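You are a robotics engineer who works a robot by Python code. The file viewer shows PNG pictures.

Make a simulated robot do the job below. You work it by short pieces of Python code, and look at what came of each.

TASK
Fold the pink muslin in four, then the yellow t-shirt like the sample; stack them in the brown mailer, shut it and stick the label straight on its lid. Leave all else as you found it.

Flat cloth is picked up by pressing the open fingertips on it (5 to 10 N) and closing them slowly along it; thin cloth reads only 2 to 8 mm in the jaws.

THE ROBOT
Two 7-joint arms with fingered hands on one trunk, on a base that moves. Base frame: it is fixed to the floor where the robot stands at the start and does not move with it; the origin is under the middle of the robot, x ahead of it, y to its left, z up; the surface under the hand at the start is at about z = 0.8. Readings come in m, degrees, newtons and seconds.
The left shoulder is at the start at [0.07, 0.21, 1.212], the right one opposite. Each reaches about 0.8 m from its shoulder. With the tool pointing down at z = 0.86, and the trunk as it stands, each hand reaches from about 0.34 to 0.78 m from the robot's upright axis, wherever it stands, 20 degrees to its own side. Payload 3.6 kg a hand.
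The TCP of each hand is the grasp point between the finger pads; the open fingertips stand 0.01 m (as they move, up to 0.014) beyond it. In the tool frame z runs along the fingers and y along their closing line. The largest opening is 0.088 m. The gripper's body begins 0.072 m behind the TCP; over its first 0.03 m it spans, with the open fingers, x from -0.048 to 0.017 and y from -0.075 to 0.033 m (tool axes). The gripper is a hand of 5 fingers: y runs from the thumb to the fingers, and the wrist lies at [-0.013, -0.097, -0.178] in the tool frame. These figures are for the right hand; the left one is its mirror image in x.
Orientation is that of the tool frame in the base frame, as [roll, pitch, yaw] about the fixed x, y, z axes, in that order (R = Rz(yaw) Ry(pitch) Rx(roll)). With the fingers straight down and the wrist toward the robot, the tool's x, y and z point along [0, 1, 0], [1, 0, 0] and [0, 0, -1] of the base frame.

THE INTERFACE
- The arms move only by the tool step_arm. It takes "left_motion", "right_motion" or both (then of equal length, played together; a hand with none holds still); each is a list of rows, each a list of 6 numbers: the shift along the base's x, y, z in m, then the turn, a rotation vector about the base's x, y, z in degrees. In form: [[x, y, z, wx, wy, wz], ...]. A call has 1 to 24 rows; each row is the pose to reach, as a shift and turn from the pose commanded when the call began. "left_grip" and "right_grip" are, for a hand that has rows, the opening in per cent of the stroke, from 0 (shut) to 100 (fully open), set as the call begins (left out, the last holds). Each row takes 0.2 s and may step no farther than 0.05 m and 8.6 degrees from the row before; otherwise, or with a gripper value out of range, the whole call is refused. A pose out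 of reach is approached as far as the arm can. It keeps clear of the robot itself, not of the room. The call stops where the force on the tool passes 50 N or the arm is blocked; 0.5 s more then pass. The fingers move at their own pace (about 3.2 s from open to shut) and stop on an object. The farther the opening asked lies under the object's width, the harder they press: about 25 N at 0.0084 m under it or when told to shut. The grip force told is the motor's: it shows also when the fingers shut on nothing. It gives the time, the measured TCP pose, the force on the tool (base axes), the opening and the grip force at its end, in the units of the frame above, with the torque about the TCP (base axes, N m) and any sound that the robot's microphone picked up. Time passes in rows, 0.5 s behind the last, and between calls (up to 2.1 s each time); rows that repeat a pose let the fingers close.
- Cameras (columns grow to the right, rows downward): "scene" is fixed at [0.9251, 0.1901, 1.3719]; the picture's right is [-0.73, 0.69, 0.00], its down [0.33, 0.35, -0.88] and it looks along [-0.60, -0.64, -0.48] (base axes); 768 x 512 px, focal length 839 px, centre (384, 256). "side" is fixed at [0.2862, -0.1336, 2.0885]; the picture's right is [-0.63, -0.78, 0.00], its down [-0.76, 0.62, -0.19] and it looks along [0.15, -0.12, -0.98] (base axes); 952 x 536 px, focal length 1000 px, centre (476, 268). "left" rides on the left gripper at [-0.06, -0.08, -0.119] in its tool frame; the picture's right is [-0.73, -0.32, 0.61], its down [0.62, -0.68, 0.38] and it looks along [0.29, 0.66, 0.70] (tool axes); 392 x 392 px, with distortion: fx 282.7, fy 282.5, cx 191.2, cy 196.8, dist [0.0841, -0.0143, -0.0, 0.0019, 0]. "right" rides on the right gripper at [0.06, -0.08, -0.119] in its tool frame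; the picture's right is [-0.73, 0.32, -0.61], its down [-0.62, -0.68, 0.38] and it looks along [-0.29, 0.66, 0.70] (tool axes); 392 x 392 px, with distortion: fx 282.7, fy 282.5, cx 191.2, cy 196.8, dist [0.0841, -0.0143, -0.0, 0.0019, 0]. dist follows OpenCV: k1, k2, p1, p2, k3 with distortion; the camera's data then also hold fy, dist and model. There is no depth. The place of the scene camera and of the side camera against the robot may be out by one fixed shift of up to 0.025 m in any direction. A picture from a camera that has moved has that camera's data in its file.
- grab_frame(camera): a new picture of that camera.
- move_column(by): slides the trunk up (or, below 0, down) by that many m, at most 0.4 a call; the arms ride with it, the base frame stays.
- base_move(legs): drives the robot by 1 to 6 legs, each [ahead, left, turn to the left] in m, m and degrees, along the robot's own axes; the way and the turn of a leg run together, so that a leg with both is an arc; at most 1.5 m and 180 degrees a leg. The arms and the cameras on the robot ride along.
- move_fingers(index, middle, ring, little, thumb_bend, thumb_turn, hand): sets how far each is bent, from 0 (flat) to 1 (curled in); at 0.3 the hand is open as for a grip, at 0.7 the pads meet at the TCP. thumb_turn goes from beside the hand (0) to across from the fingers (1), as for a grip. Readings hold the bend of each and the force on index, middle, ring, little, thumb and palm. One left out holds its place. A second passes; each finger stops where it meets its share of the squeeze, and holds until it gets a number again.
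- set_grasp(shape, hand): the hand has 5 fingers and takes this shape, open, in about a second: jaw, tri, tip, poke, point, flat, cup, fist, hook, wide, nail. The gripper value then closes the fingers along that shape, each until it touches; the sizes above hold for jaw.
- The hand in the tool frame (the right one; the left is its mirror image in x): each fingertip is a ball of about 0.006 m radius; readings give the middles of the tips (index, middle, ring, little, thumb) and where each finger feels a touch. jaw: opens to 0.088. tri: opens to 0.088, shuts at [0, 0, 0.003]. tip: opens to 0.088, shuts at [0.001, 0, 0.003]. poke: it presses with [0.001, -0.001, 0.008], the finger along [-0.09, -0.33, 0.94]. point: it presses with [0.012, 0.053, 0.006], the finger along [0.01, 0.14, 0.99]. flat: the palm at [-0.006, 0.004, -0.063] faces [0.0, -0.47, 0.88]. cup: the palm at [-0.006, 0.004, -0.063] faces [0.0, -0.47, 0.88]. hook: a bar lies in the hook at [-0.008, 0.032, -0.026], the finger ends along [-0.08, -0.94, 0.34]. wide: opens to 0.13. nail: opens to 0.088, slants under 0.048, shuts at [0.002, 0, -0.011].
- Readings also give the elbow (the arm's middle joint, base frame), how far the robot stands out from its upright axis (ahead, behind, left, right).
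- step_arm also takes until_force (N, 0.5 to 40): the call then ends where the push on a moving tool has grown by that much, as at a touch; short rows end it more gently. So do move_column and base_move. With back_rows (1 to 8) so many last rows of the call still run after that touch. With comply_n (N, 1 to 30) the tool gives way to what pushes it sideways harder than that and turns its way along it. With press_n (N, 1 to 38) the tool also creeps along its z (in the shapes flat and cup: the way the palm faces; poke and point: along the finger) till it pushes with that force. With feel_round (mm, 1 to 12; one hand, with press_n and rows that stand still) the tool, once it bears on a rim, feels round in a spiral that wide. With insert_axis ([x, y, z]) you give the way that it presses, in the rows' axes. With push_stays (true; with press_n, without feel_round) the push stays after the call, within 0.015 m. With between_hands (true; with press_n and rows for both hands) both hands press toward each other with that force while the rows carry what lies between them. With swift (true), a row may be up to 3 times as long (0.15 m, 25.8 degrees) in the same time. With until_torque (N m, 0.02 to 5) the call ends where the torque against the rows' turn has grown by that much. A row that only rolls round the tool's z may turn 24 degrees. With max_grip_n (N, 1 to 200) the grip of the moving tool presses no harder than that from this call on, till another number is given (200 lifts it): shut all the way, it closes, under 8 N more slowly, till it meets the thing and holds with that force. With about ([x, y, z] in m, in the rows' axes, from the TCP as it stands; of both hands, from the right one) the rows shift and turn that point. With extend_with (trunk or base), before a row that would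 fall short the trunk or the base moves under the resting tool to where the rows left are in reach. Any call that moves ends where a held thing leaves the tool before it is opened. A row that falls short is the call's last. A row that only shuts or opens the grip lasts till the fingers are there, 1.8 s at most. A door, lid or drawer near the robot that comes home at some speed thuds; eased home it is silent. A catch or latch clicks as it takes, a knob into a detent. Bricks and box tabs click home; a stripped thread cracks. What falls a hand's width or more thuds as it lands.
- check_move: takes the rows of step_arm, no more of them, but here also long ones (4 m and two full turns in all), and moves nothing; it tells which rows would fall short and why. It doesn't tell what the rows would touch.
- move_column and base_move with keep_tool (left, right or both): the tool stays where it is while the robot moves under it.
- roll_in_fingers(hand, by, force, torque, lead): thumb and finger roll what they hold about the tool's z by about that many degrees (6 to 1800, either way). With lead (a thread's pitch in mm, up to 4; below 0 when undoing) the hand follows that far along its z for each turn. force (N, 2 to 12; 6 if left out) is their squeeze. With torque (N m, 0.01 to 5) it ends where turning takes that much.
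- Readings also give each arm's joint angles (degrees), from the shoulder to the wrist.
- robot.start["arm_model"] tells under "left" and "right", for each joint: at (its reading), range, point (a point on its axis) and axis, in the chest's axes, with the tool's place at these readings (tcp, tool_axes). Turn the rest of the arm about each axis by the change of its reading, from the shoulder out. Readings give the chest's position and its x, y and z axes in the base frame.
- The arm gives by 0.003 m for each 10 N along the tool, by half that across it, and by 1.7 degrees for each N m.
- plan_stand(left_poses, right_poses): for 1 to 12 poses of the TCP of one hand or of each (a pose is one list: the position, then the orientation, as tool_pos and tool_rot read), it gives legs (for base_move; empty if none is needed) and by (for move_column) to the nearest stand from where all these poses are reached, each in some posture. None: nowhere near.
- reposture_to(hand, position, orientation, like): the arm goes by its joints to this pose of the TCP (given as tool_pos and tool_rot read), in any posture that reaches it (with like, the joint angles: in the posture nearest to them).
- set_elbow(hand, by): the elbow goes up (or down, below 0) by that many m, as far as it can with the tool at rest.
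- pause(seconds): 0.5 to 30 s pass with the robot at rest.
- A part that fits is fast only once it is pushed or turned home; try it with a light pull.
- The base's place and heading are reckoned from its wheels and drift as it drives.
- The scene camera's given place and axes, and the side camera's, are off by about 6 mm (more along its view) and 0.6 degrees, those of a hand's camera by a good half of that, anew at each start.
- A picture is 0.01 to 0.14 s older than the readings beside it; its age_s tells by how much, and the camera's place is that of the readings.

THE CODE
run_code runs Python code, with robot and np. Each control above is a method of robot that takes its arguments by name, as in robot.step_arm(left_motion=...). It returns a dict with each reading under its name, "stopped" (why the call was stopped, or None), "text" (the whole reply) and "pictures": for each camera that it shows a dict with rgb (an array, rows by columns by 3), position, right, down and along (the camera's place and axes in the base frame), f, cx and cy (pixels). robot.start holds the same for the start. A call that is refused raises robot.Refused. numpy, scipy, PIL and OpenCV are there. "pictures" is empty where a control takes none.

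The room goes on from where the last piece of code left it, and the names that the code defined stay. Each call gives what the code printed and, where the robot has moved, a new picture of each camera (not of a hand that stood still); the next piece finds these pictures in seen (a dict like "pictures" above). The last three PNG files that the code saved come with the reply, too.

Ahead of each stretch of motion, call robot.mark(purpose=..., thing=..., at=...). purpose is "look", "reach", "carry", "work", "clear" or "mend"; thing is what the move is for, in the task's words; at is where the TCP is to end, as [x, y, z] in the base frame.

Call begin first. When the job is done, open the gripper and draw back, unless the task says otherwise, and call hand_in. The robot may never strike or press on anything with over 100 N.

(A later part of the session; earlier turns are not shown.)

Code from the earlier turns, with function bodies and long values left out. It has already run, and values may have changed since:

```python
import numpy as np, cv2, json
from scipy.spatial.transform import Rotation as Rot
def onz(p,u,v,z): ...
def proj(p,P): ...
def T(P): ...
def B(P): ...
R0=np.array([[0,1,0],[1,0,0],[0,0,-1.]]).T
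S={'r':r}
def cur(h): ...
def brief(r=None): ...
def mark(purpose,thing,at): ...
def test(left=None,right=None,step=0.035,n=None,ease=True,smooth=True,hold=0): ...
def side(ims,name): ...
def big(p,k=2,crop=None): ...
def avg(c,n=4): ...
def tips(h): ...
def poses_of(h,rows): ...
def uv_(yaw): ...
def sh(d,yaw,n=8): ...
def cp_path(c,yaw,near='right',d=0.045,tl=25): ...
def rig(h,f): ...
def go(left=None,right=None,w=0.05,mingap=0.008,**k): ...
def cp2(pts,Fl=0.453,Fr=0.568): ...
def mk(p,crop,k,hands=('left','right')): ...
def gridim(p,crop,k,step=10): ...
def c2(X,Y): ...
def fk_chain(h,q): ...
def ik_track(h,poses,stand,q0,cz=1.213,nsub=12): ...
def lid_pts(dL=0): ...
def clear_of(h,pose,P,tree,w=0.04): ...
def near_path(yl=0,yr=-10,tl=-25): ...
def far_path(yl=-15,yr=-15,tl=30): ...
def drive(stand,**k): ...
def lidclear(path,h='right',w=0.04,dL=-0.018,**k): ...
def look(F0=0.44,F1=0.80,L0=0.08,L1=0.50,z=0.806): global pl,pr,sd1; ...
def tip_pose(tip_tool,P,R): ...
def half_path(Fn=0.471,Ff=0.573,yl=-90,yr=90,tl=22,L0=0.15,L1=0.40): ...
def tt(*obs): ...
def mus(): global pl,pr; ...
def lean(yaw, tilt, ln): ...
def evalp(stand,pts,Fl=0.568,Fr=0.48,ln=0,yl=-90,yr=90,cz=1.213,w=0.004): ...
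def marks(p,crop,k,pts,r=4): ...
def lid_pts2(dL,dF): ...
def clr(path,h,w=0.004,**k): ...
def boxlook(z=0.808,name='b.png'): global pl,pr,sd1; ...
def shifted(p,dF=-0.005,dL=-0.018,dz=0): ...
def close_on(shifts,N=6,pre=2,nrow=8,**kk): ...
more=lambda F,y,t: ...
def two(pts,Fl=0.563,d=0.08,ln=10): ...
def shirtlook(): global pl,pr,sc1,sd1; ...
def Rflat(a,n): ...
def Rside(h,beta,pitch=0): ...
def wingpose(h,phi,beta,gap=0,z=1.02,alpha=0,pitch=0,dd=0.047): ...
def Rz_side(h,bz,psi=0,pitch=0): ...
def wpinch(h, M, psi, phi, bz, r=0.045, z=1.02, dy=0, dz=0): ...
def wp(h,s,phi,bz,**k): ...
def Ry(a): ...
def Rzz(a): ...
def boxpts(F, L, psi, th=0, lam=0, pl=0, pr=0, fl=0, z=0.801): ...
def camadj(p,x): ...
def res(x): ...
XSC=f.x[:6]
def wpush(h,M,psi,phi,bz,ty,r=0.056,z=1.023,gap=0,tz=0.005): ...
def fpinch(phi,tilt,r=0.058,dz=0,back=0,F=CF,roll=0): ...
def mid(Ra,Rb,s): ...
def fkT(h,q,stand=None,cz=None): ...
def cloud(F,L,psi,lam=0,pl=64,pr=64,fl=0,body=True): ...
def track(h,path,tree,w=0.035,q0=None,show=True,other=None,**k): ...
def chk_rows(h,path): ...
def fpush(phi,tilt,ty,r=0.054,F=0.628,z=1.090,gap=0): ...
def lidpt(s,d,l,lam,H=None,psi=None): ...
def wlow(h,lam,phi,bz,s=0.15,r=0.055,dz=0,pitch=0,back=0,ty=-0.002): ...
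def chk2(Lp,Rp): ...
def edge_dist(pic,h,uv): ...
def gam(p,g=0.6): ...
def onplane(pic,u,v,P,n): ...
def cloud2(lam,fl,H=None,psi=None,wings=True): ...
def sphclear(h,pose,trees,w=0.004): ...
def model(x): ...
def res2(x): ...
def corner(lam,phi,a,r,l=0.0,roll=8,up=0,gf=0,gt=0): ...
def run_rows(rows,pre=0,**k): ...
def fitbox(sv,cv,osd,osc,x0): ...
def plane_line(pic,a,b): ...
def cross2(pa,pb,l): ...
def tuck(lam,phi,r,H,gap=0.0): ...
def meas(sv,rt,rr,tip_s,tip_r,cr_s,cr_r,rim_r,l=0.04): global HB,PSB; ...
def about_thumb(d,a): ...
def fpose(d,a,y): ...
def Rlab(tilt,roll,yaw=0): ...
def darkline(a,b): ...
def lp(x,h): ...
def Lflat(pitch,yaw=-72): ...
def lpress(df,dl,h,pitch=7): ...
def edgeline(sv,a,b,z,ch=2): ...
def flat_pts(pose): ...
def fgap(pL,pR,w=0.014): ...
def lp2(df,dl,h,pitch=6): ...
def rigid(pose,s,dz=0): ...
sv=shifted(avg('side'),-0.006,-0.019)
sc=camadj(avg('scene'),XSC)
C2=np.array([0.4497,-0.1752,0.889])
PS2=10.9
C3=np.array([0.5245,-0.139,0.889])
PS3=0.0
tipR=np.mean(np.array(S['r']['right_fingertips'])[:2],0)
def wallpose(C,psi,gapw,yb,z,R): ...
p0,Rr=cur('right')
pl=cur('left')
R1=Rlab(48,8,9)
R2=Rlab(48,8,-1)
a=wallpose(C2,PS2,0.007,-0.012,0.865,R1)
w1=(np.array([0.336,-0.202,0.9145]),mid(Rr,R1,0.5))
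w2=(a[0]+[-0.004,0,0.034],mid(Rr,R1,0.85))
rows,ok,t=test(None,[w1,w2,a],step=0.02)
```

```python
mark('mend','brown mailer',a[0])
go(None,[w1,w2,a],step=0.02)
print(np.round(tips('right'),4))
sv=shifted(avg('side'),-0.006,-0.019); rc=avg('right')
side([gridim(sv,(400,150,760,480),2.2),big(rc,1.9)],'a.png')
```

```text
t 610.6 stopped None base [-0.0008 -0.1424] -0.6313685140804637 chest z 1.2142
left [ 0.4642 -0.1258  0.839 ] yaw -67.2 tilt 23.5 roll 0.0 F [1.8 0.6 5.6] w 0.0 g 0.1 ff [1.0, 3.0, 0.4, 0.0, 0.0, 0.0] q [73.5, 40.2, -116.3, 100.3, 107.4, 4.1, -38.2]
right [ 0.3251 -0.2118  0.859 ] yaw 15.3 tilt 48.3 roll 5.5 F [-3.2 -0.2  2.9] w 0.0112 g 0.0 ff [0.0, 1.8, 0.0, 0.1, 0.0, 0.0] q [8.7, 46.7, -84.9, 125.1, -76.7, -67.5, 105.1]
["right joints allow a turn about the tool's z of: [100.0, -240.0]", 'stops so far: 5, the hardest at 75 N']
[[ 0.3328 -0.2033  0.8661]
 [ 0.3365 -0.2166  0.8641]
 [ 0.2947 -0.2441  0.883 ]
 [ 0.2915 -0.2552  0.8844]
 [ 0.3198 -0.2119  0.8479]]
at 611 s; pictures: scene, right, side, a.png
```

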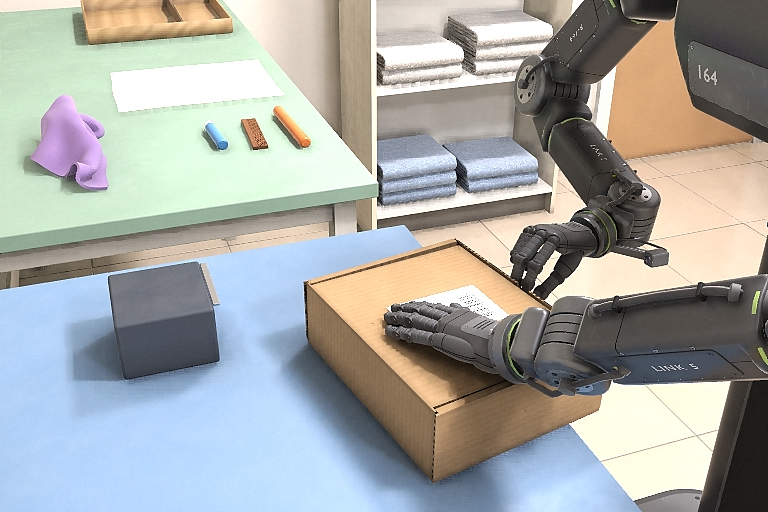

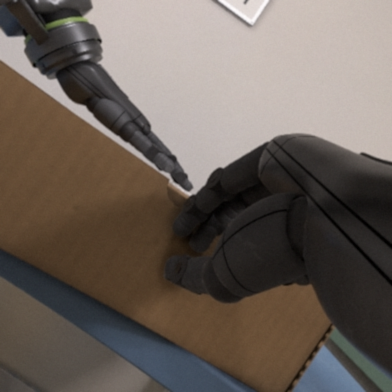

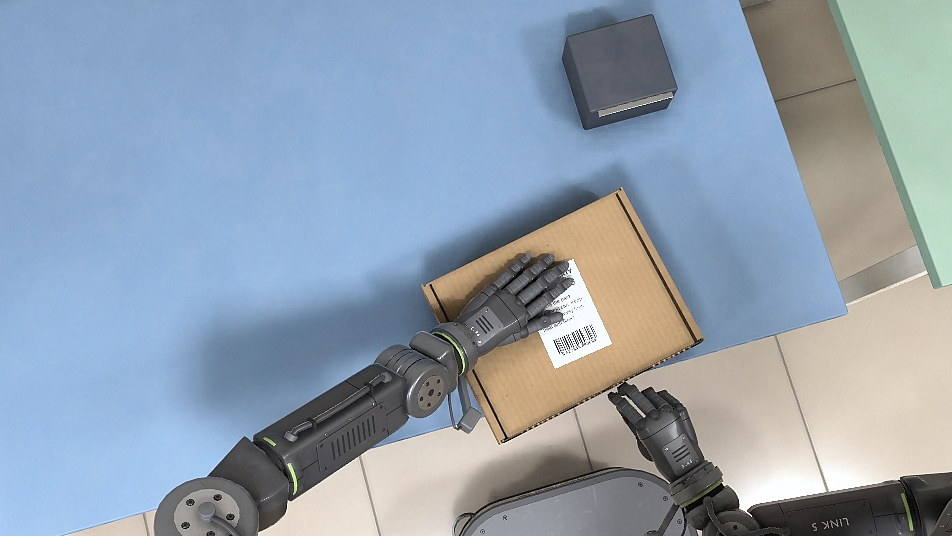

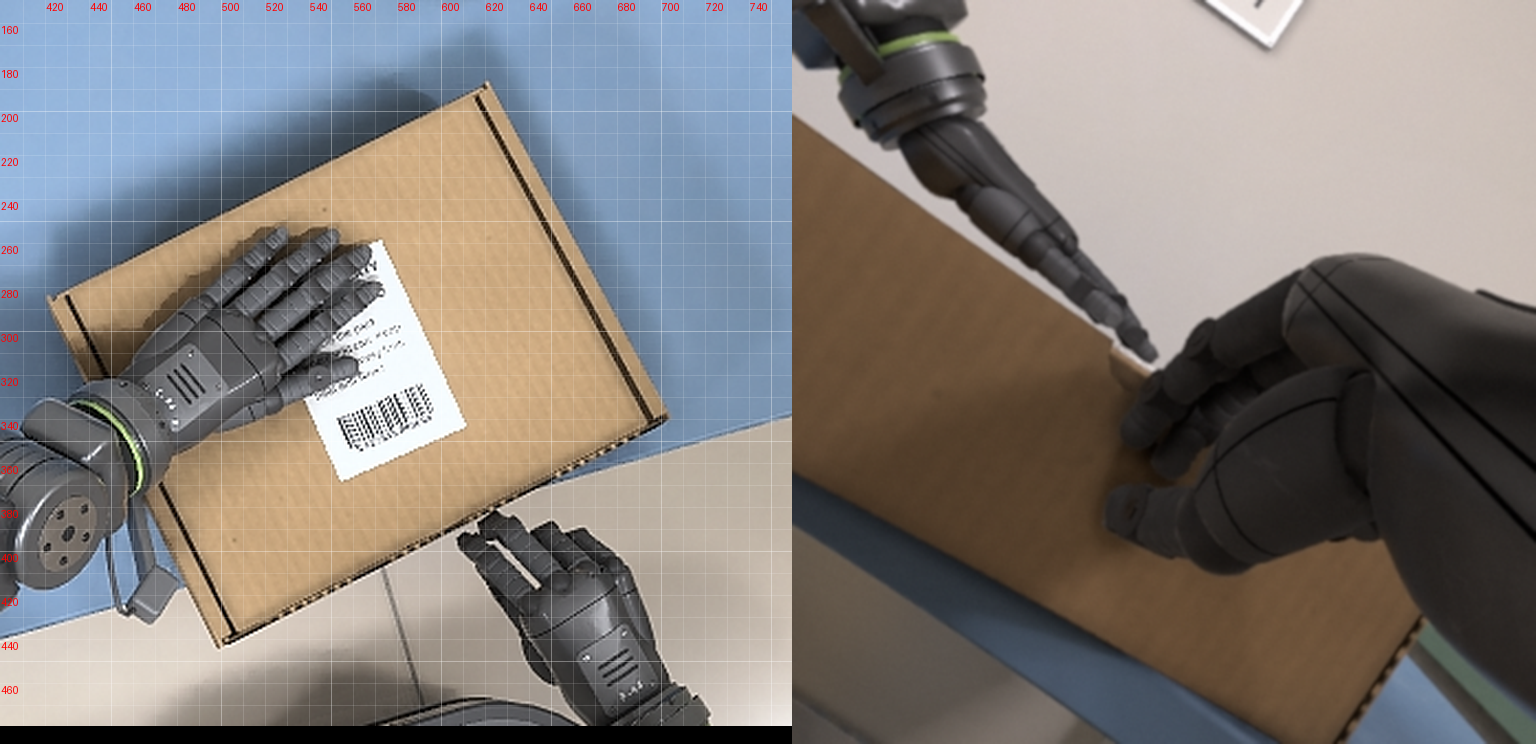

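```python
e=wallpose(C3,PS3,0.005,-0.012,0.865,R2)
p0,Ra=cur('right'); s=0.55
m1=(p0+s*(e[0]-p0),mid(Ra,R2,s))
mark('mend','brown mailer',e[0])
go(None,[m1],n=8,until_force=22)
print(np.round(tips('left'),4))
sv=shifted(avg('side'),-0.006,-0.019); lc=avg('left')
side([gridim(sv,(360,110,720,450),2.2),big(lc,1.9)],'a.png')
```

```text
t 613.2 stopped None base [-0.0007 -0.1424] -0.6313685140804637 chest z 1.2147
left [ 0.4643 -0.1252  0.8378] yaw -67.1 tilt 23.3 roll 0.0 F [1.3 1.  4.5] w 0.0 g 0.0 ff [0.1, 2.8, 0.8, 0.0, 0.1, 0.0] q [73.6, 40.0, -116.5, 100.1, 107.5, 4.3, -38.2]
right [ 0.3647 -0.1786  0.859 ] yaw 9.6 tilt 48.5 roll 5.3 F [-4.7 -0.7  2.5] w 0.0109 g 0.0 ff [0.0, 3.3, 0.0, 0.0, 0.0, 0.0] q [8.0, 35.3, -78.0, 119.2, -72.0, -68.2, 97.8]
["right joints allow a turn about the tool's z of: [80.0, -220.0]", 'stops so far: 5, the hardest at 75 N']
[[ 0.4811 -0.19    0.8895]
 [ 0.5016 -0.1912  0.8875]
 [ 0.5163 -0.1775  0.8901]
 [ 0.5256 -0.1502  0.8906]
 [ 0.4441 -0.1638  0.894 ]]
at 613 s; pictures: scene, right, side, a.png
```

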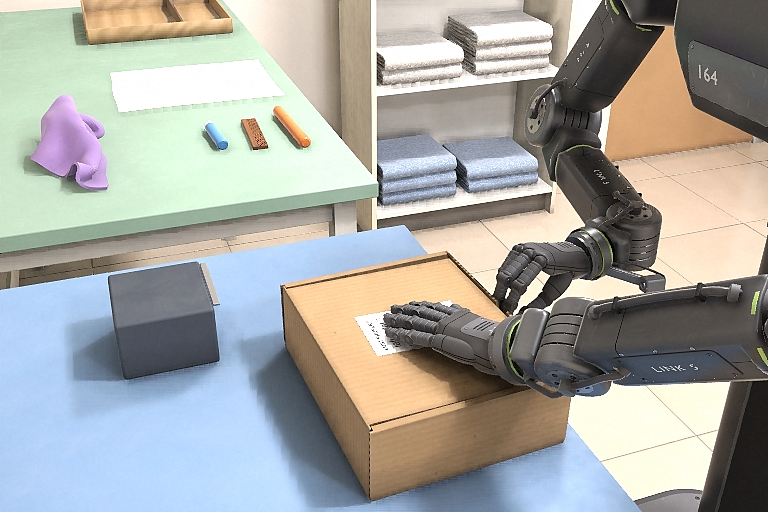

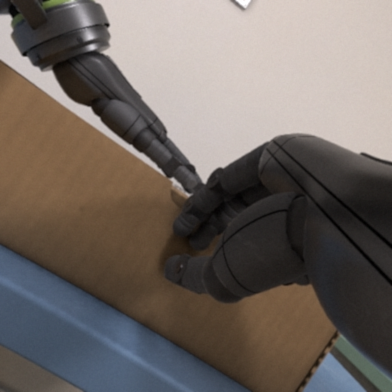

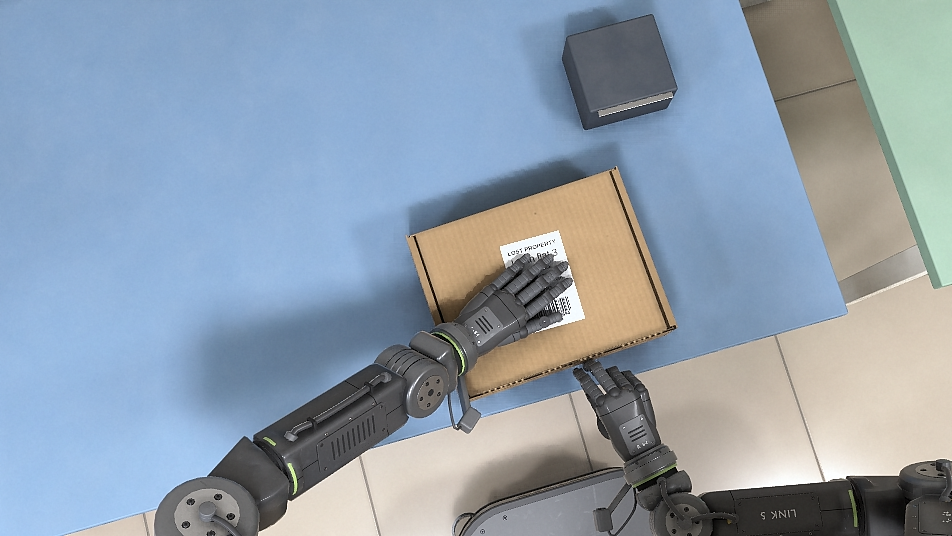

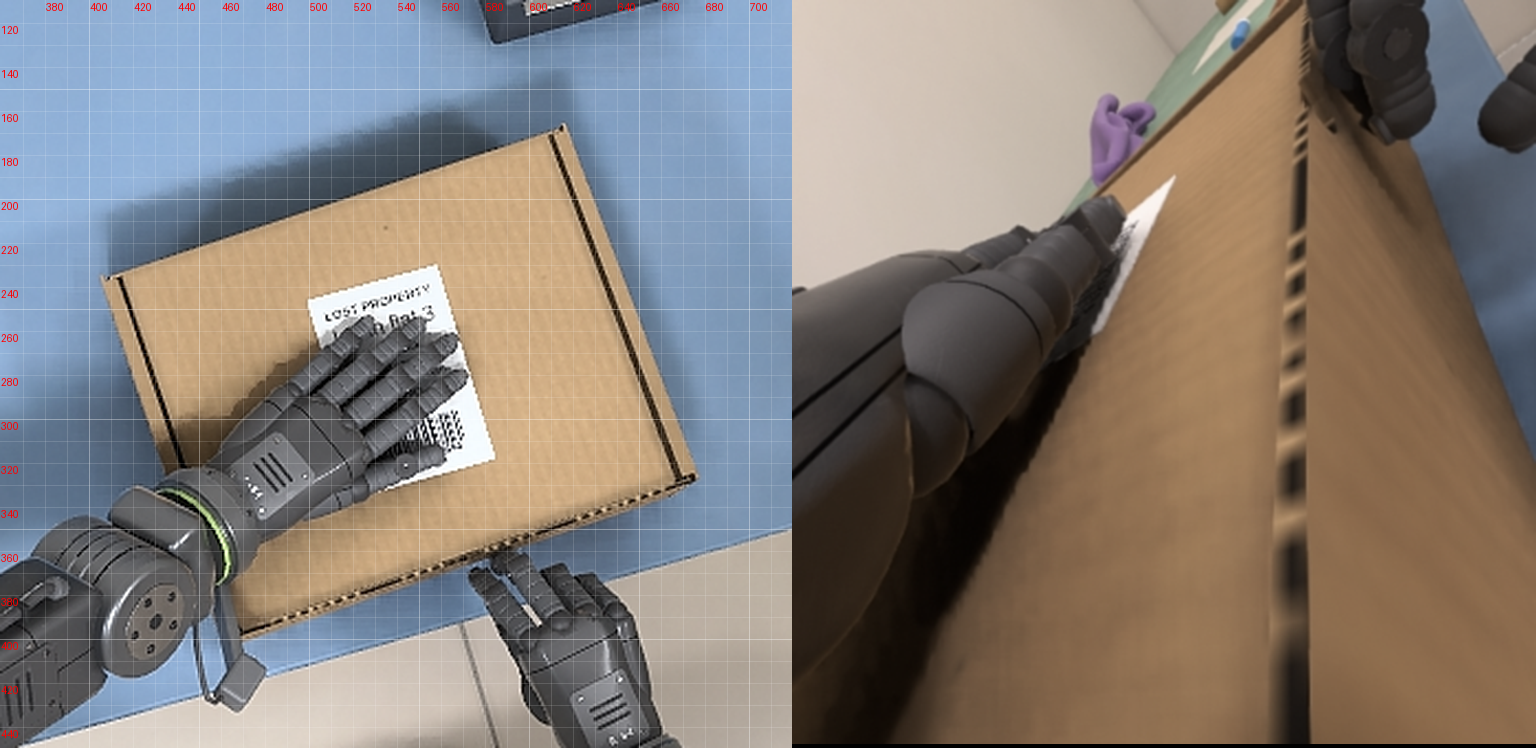

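```python
def boxfit(RRp,FRp,RLp):
    c={k:T(onz(sv,*v,0.889)) for k,v in (('RR',RRp),('FR',FRp),('RL',RLp))}
    C=(c['FR']+c['RL'])/2; a1=edgeline(sv,RLp,RRp,0.889,0)[0]; d=c['RR']-c['FR']
    print({k:np.round(v[:2],4) for k,v in c.items()},'C',np.round(C,4),'psi',a1,round(np.degrees(np.arctan2(d[1],d[0])),2)); return C,a1
Cn,psn=boxfit((616,166),(677,327),(406,236))
print('left tips in box frame',np.round((tips('left')-Cn)@Rzz(psn),4))
print('right tips in box frame',np.round((tips('right')-Cn)@Rzz(psn),4)[:2])
for k,v in {'fr':(558,230),'nr':(584.5,318),'fl':(499.5,246)}.items(): print(k,np.round((T(onz(sv,*v,0.884))-Cn)@Rzz(psn),4))
```

```text
{'RR': array([ 0.608 , -0.2926]), 'FR': array([ 0.3952, -0.304 ]), 'RL': array([ 0.5922, -0.0179])} C [ 0.4937 -0.1609  0.889 ] psi 3.05 3.05
left tips in box frame [[-0.0142 -0.0284  0.0005]
 [ 0.0063 -0.0306 -0.0015]
 [ 0.0217 -0.0178  0.0011]
 [ 0.0324  0.009   0.0016]
 [-0.0497 -0.0002  0.005 ]]
right tips in box frame [[-0.1208 -0.0034 -0.0228]
 [-0.1181 -0.0182 -0.024 ]]
fr [ 0.0542 -0.0426 -0.005 ]
nr [-0.0594 -0.0363 -0.005 ]
fl [ 0.0583  0.0324 -0.005 ]
at 613 s; pictures: none, as the robot has not moved
```

```python
p0,Ra=cur('right'); e=(p0+[0.0305,0.0145,0],R2)
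mark('mend','brown mailer',e[0])
go(None,[e],n=6,until_force=22)
print(np.round(tips('left'),4))
sv=shifted(avg('side'),-0.006,-0.019); lc=avg('left')
side([gridim(sv,(360,90,720,430),2.2),big(lc,1.9)],'a.png')
```

```text
t 615.1 stopped None base [-0.0007 -0.1424] -0.6313685140804637 chest z 1.2147
left [ 0.4645 -0.1247  0.8373] yaw -67.1 tilt 23.3 roll 0.0 F [1.9 0.8 4.5] w 0.0 g 0.1 ff [0.1, 2.6, 0.5, 0.1, 0.0, 0.1] q [73.4, 40.1, -116.3, 100.0, 107.3, 4.0, -38.2]
right [ 0.3955 -0.1634  0.8591] yaw 4.8 tilt 48.3 roll 5.2 F [-4.3 -0.9  2.4] w 0.0115 g 0.0 ff [0.1, 3.2, 0.0, 0.0, 0.0, 0.1] q [6.8, 27.6, -71.8, 114.3, -70.3, -67.7, 93.6]
["right joints allow a turn about the tool's z of: [70.0, -220.0]", 'stops so far: 5, the hardest at 75 N']
[[ 0.4812 -0.1895  0.889 ]
 [ 0.5017 -0.1907  0.887 ]
 [ 0.5155 -0.1766  0.8883]
 [ 0.5257 -0.1497  0.8901]
 [ 0.4442 -0.1633  0.8935]]
at 615 s; pictures: scene, right, side, a.png
```

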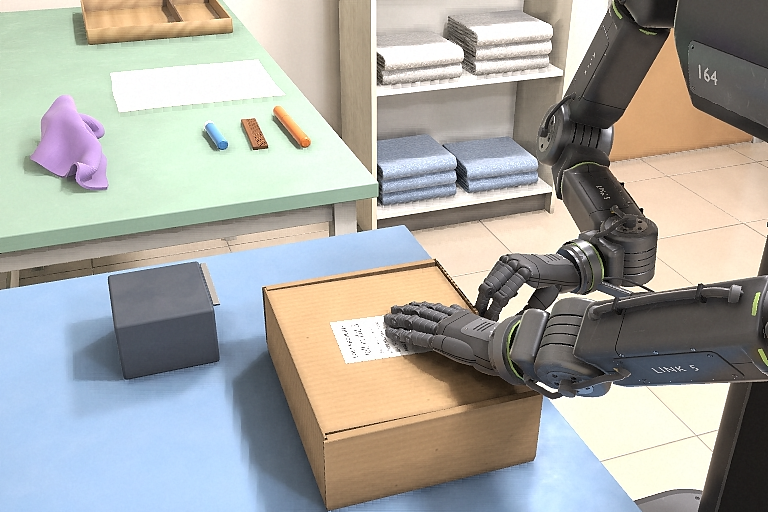

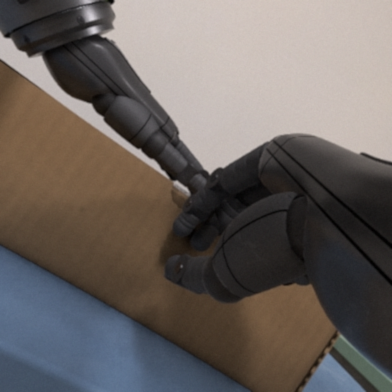

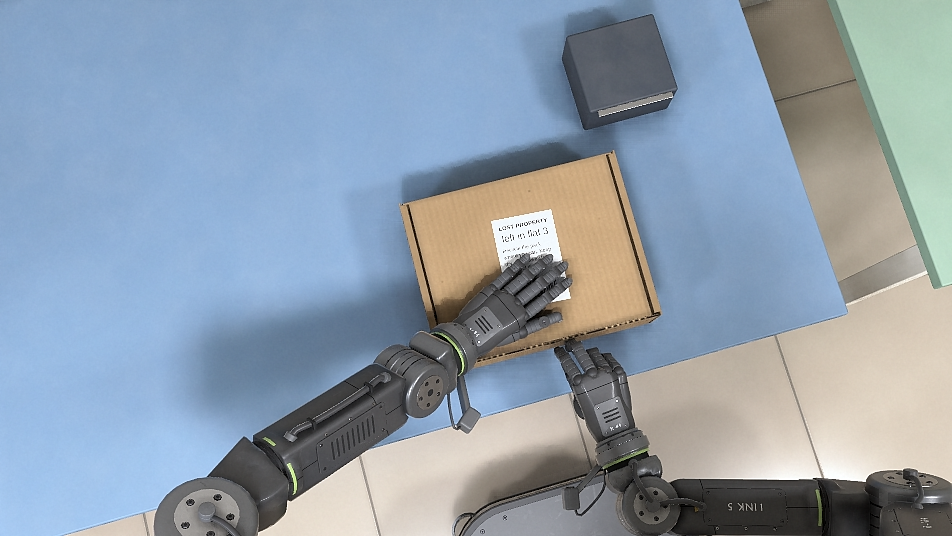

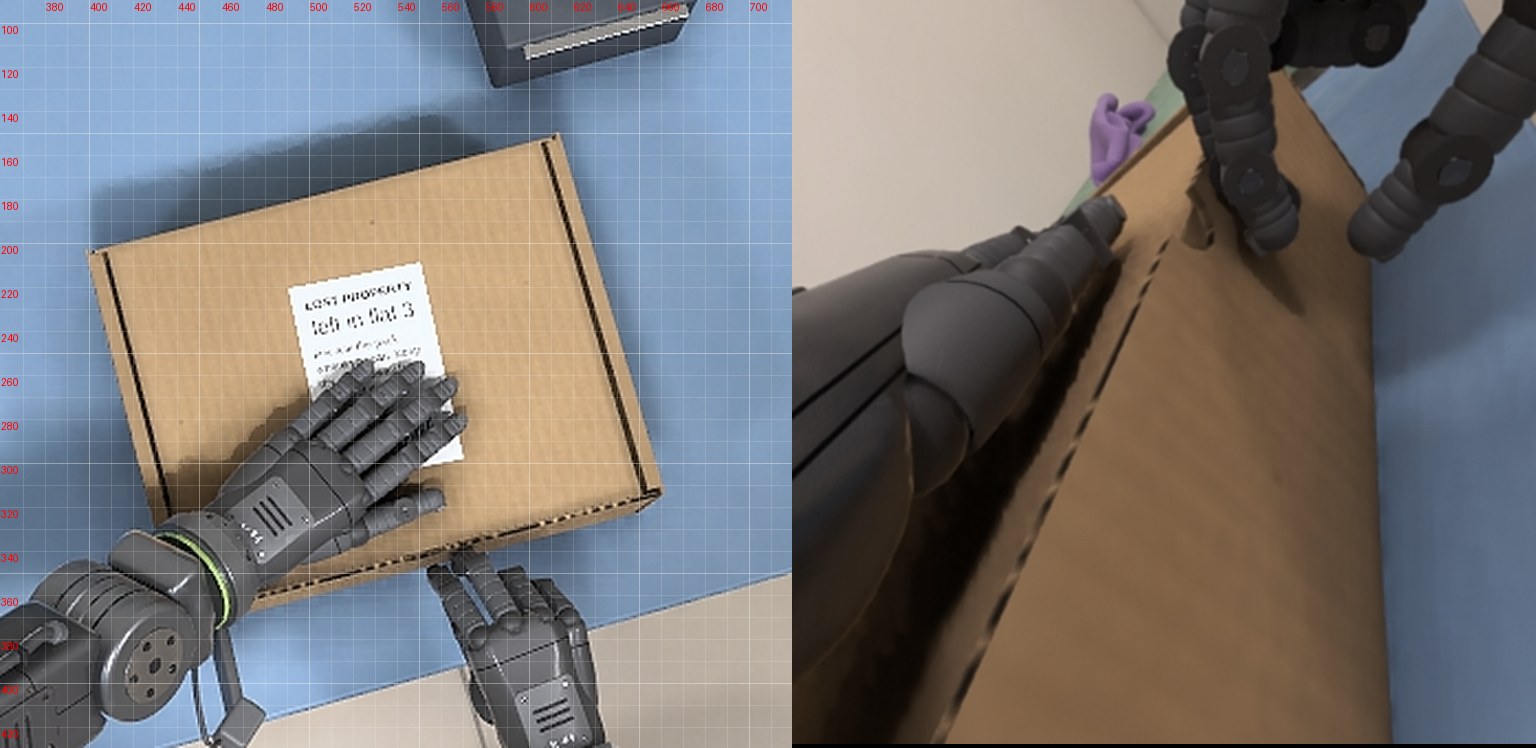

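```python
Cn,psn=boxfit((613.5,150),(661,313),(399,204))
Qn=Rzz(psn)
print('left tips in box frame',np.round((tips('left')-Cn)@Qn,4))
print('right tips in box frame',np.round((tips('right')-Cn)@Qn,4)[:2])
LC={}
for k,v in {'fr':(551,208.5),'nr':(570,298),'fl':(490.5,220)}.items(): LC[k]=(T(onz(sv,*v,0.884))-Cn)@Qn; print(k,np.round(LC[k],4))
print(edgeline(sv,(490.5,220),(551,208.5),0.884,2))
pl=cur('left')
for nm,pt in {'cam':[-0.06,-0.08,-0.119],'flange':[0.013,-0.064,-0.134],'wrist':[0.013,-0.097,-0.178],'thenar':[-0.012,-0.03,-0.08]}.items(): print(nm,np.round((pl[0]+pl[1]@pt-Cn)@Qn,3))
print(Rot.from_matrix(pl[1]@Lflat(6,-67.2).T).as_rotvec(degrees=True))
sc=camadj(avg('scene'),XSC); big(sc,4,(300,250,600,430)).save('a.png')
```

```text
{'RR': array([ 0.6286, -0.2957]), 'FR': array([ 0.4166, -0.2906]), 'RL': array([ 0.6337, -0.02  ])} C [ 0.5252 -0.1553  0.889 ] psi -1.25 -1.4
left tips in box frame [[-0.0432 -0.0352  0.    ]
 [-0.0227 -0.0359 -0.002 ]
 [-0.0092 -0.0215 -0.0007]
 [ 0.0004  0.0056  0.0011]
 [-0.0808 -0.0098  0.0045]]
right tips in box frame [[-0.1205 -0.0038 -0.0228]
 [-0.1194 -0.0185 -0.0237]]
fr [ 0.0544 -0.0435 -0.005 ]
nr [-0.0598 -0.0365 -0.005 ]
fl [ 0.0589  0.0328 -0.005 ]
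(np.float64(-4.13), array([ 0.5813, -0.1618]))
cam [-0.165  0.115  0.026]
flange [-0.095  0.137  0.046]
wrist [-0.115  0.18   0.073]
thenar [-0.097  0.078  0.01 ]
[-1.1034 -0.4646  0.0686]
at 615 s; pictures: a.png
```

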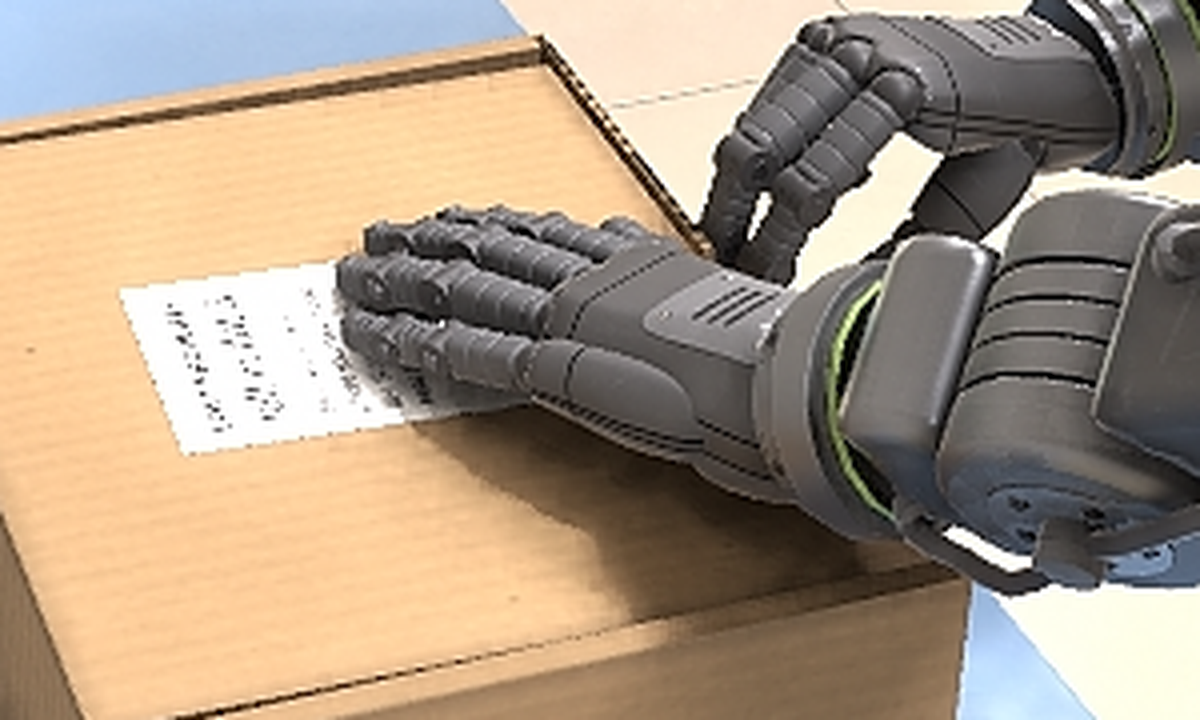

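```python
tm=np.array(S['r']['left_fingertips'])[1]
pl=cur('left'); Rl=Lflat(6.0,-67.2)
def lpb(u,v,z,R=Rl): return tip_pose(tm,Cn*[1,1,0]+Qn@[u,v,0]+[0,0,z],R)
e1=lpb(-0.032,-0.028,0.887)
st=[lpb(-0.024,-0.022,0.897),lpb(0.028,0.006,0.901),lpb(0.044,0.009,0.8905)]
e2=lpb(-0.032,0.014,0.887)
print(chk_rows('left',[e1]+st+[e2]),'gap',fgap(e1,cur('right')),fgap(e2,cur('right')))
mark('work','label',e1[0])
go([e1],None,n=4,ease=False,press_n=7.5)
print(np.round((tips('left')-Cn)@Qn,4))
```

```text
['every row is in reach'] gap 0.02 0.043
t 616.5 stopped None base [-0.0007 -0.1424] -0.6313685140804637 chest z 1.2147
left [ 0.4554 -0.1165  0.8378] yaw -67.1 tilt 22.1 roll 0.0 F [ 1.5 -2.4  5.4] w 0.0806 g 0.0 ff [0.6, 2.9, 1.4, 0.0, 0.1, 0.1] q [77.8, 40.2, -122.3, 102.5, 110.9, 6.8, -39.5]
right [ 0.3956 -0.1631  0.859 ] yaw 4.9 tilt 48.3 roll 5.2 F [-3.5  1.4  2.4] w 0.0109 g 0.0 ff [0.0, 2.6, 0.0, 0.0, 0.0, 0.0] q [6.8, 27.6, -71.8, 114.2, -70.2, -67.6, 93.5]
["left joints allow a turn about the tool's z of: [0.0, -40.0]", 'stops so far: 5, the hardest at 75 N']
[[-0.0521 -0.0283 -0.0009]
 [-0.0319 -0.0292 -0.0018]
 [-0.0184 -0.0147 -0.0002]
 [-0.0084  0.0125  0.0006]
 [-0.0896 -0.0029  0.0045]]
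at 617 s; pictures: scene, left, side
```

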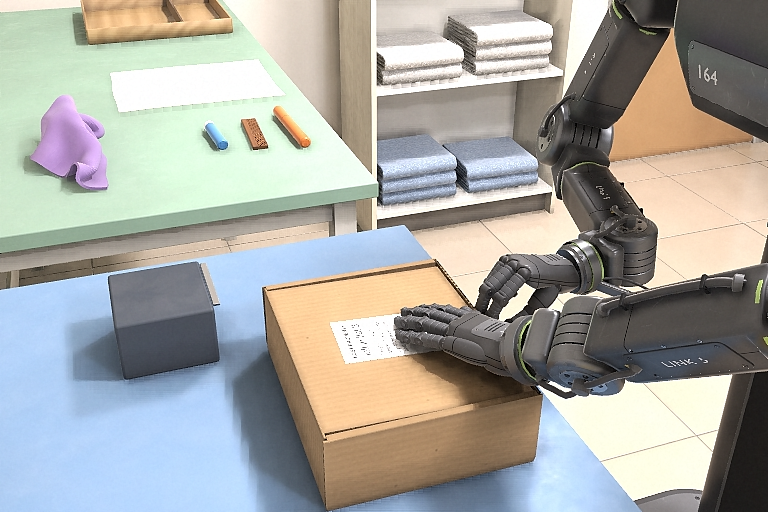

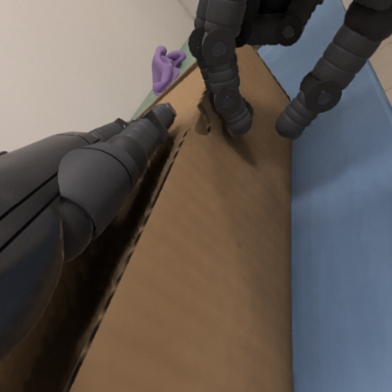

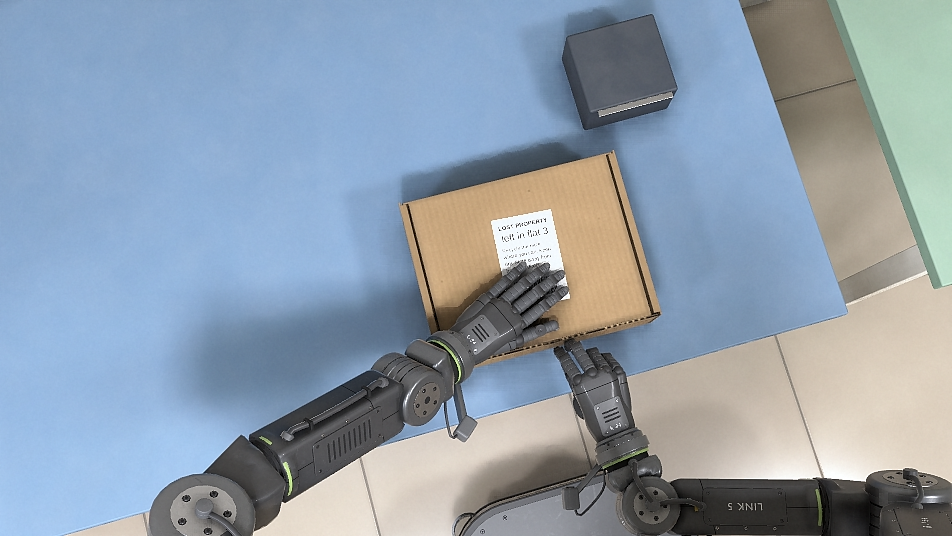

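```python
e1=lpb(-0.030,0.026,0.8872)
mark('work','label',e1[0])
go([e1],None,n=8,press_n=6.5)
print(np.round((tips('left')-Cn)@Qn,4))
```

```text
t 618.8 stopped None base [-0.0007 -0.1424] -0.6313685140804637 chest z 1.2147
left [ 0.457  -0.0614  0.8395] yaw -67.3 tilt 21.9 roll 0.0 F [ 0.4 -0.7  3.9] w 0.0 g 0.1 ff [0.1, 2.1, 0.6, 0.1, 0.0, 0.0] q [55.9, 52.9, -92.3, 102.5, 110.6, -12.4, -54.0]
right [ 0.3961 -0.1632  0.8589] yaw 4.8 tilt 48.3 roll 5.1 F [-2.6  0.4  2.3] w 0.0118 g 0.0 ff [0.0, 1.4, 0.1, 0.0, 0.0, 0.1] q [6.9, 27.6, -71.8, 114.2, -70.1, -67.6, 93.5]
["left joints allow a turn about the tool's z of: [180.0, 0.0]", 'stops so far: 5, the hardest at 75 N']
[[-0.0512  0.0267 -0.0009]
 [-0.0307  0.0262 -0.0018]
 [-0.0166  0.0404 -0.0005]
 [-0.008   0.0674  0.0022]
 [-0.0892  0.0521  0.0061]]
at 619 s; pictures: scene, left, side
```

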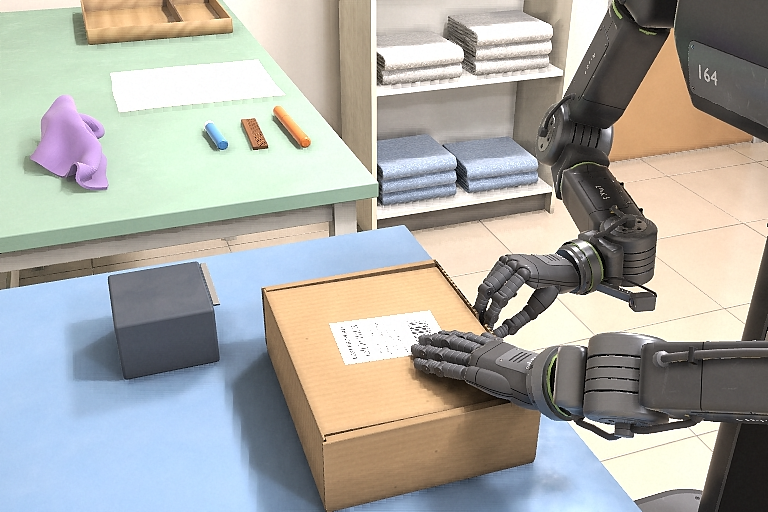

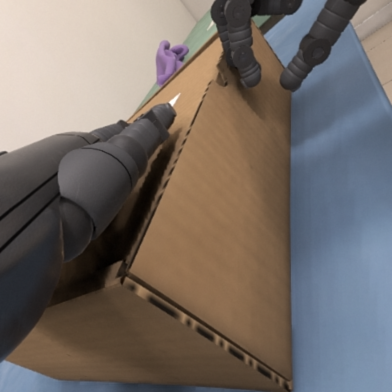

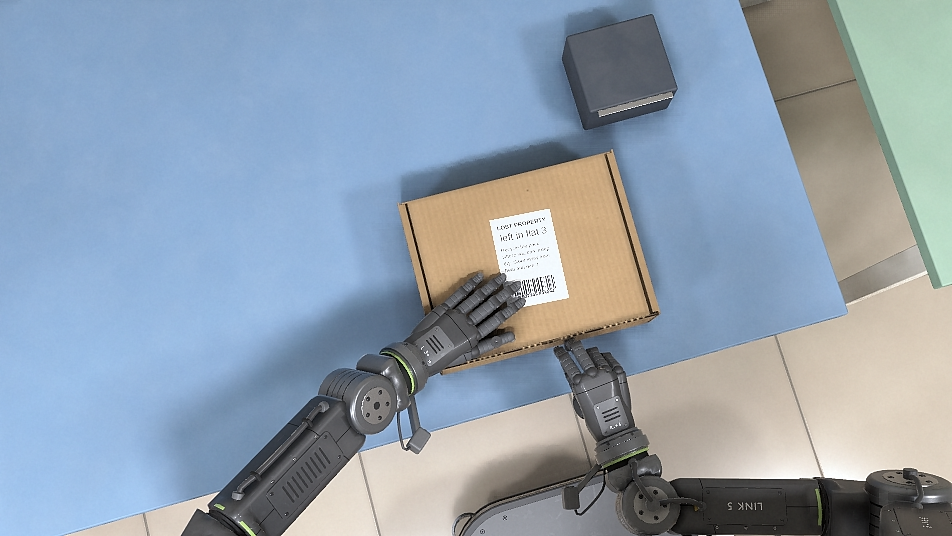

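```python
st=[lpb(-0.018,0.024,0.896),lpb(0.026,0.014,0.899),lpb(0.043,0.011,0.8900)]
e2=lpb(-0.020,0.016,0.8875)
print(chk_rows('left',st+[e2]))
mark('reach','label',st[-1][0])
go(st,None,step=0.02)
print(np.round((tips('left')-Cn)@Qn,4))
```

```text
['every row is in reach']
t 620.4 stopped None base [-0.0008 -0.1424] -0.6313685140804637 chest z 1.2147
left [ 0.5314 -0.0782  0.8423] yaw -67.4 tilt 22.1 roll 0.0 F [-1.   0.3  4.4] w 0.0 g 0.0 ff [0.1, 1.5, 1.5, 0.0, 0.1, 0.0] q [54.2, 41.9, -81.8, 85.0, 117.1, -23.6, -61.9]
right [ 0.3962 -0.1632  0.8586] yaw 4.8 tilt 48.2 roll 5.2 F [-0.9  0.7  2.2] w 0.0115 g 0.1 ff [0.1, 0.1, 0.0, 0.1, 0.0, 0.0] q [6.9, 27.6, -71.8, 114.2, -70.0, -67.6, 93.5]
["left joints allow a turn about the tool's z of: [130.0, -10.0]", 'stops so far: 5, the hardest at 75 N']
[[ 0.0225  0.0121  0.0026]
 [ 0.0432  0.011   0.0005]
 [ 0.0567  0.0259  0.0005]
 [ 0.0666  0.0522  0.0051]
 [-0.0146  0.0371  0.009 ]]
at 620 s; pictures: scene, left, side
```

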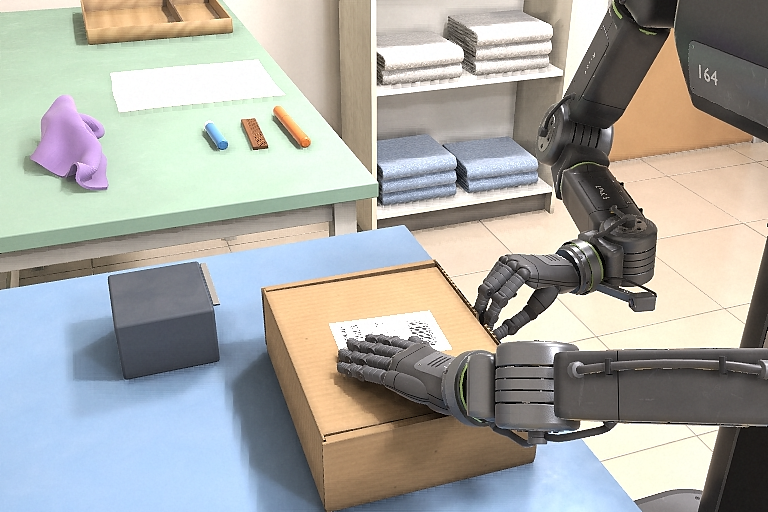

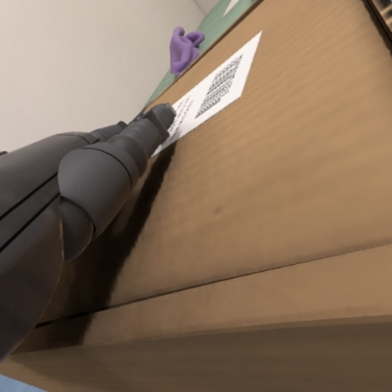

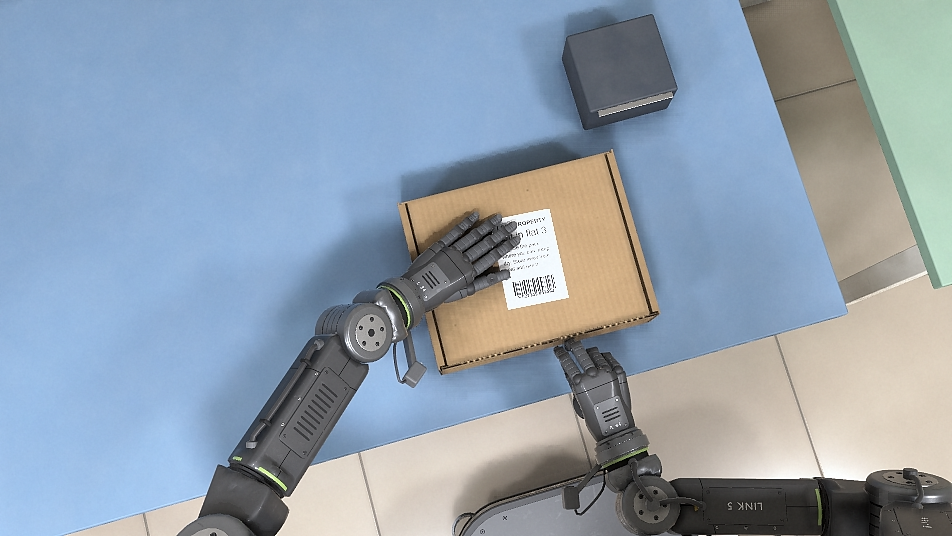

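```python
mark('work','label',e2[0])
go([e2],None,n=9,press_n=7.5)
print(np.round((tips('left')-Cn)@Qn,4))
sv=shifted(avg('side'),-0.006,-0.019); sc=camadj(avg('scene'),XSC)
side([gridim(sv,(380,120,700,400),2.4),big(sc,3,(240,240,560,512))],'a.png')
```

```text
t 622.8 stopped None base [-0.0007 -0.1424] -0.6313685140804637 chest z 1.2146
left [ 0.4686 -0.0706  0.8366] yaw -66.8 tilt 22.4 roll -0.1 F [2.9 0.2 6.3] w 0.0 g 0.0 ff [0.2, 2.7, 2.4, 0.1, 0.0, 0.0] q [53.5, 50.4, -88.8, 99.9, 107.8, -13.6, -51.8]
right [ 0.3965 -0.1632  0.8586] yaw 4.8 tilt 48.2 roll 5.2 F [-0.9  0.7  2. ] w 0.0112 g 0.0 ff [0.0, 0.0, 0.1, 0.0, 0.1, 0.0] q [6.9, 27.6, -71.8, 114.2, -70.0, -67.6, 93.5]
["left joints allow a turn about the tool's z of: [170.0, 0.0]", 'stops so far: 5, the hardest at 75 N']
[[-0.039   0.0183  0.0009]
 [-0.0198  0.0182 -0.0011]
 [-0.0046  0.0329 -0.0005]
 [ 0.0039  0.0594 -0.0004]
 [-0.0771  0.0435  0.0035]]
at 623 s; pictures: scene, left, side, a.png
```

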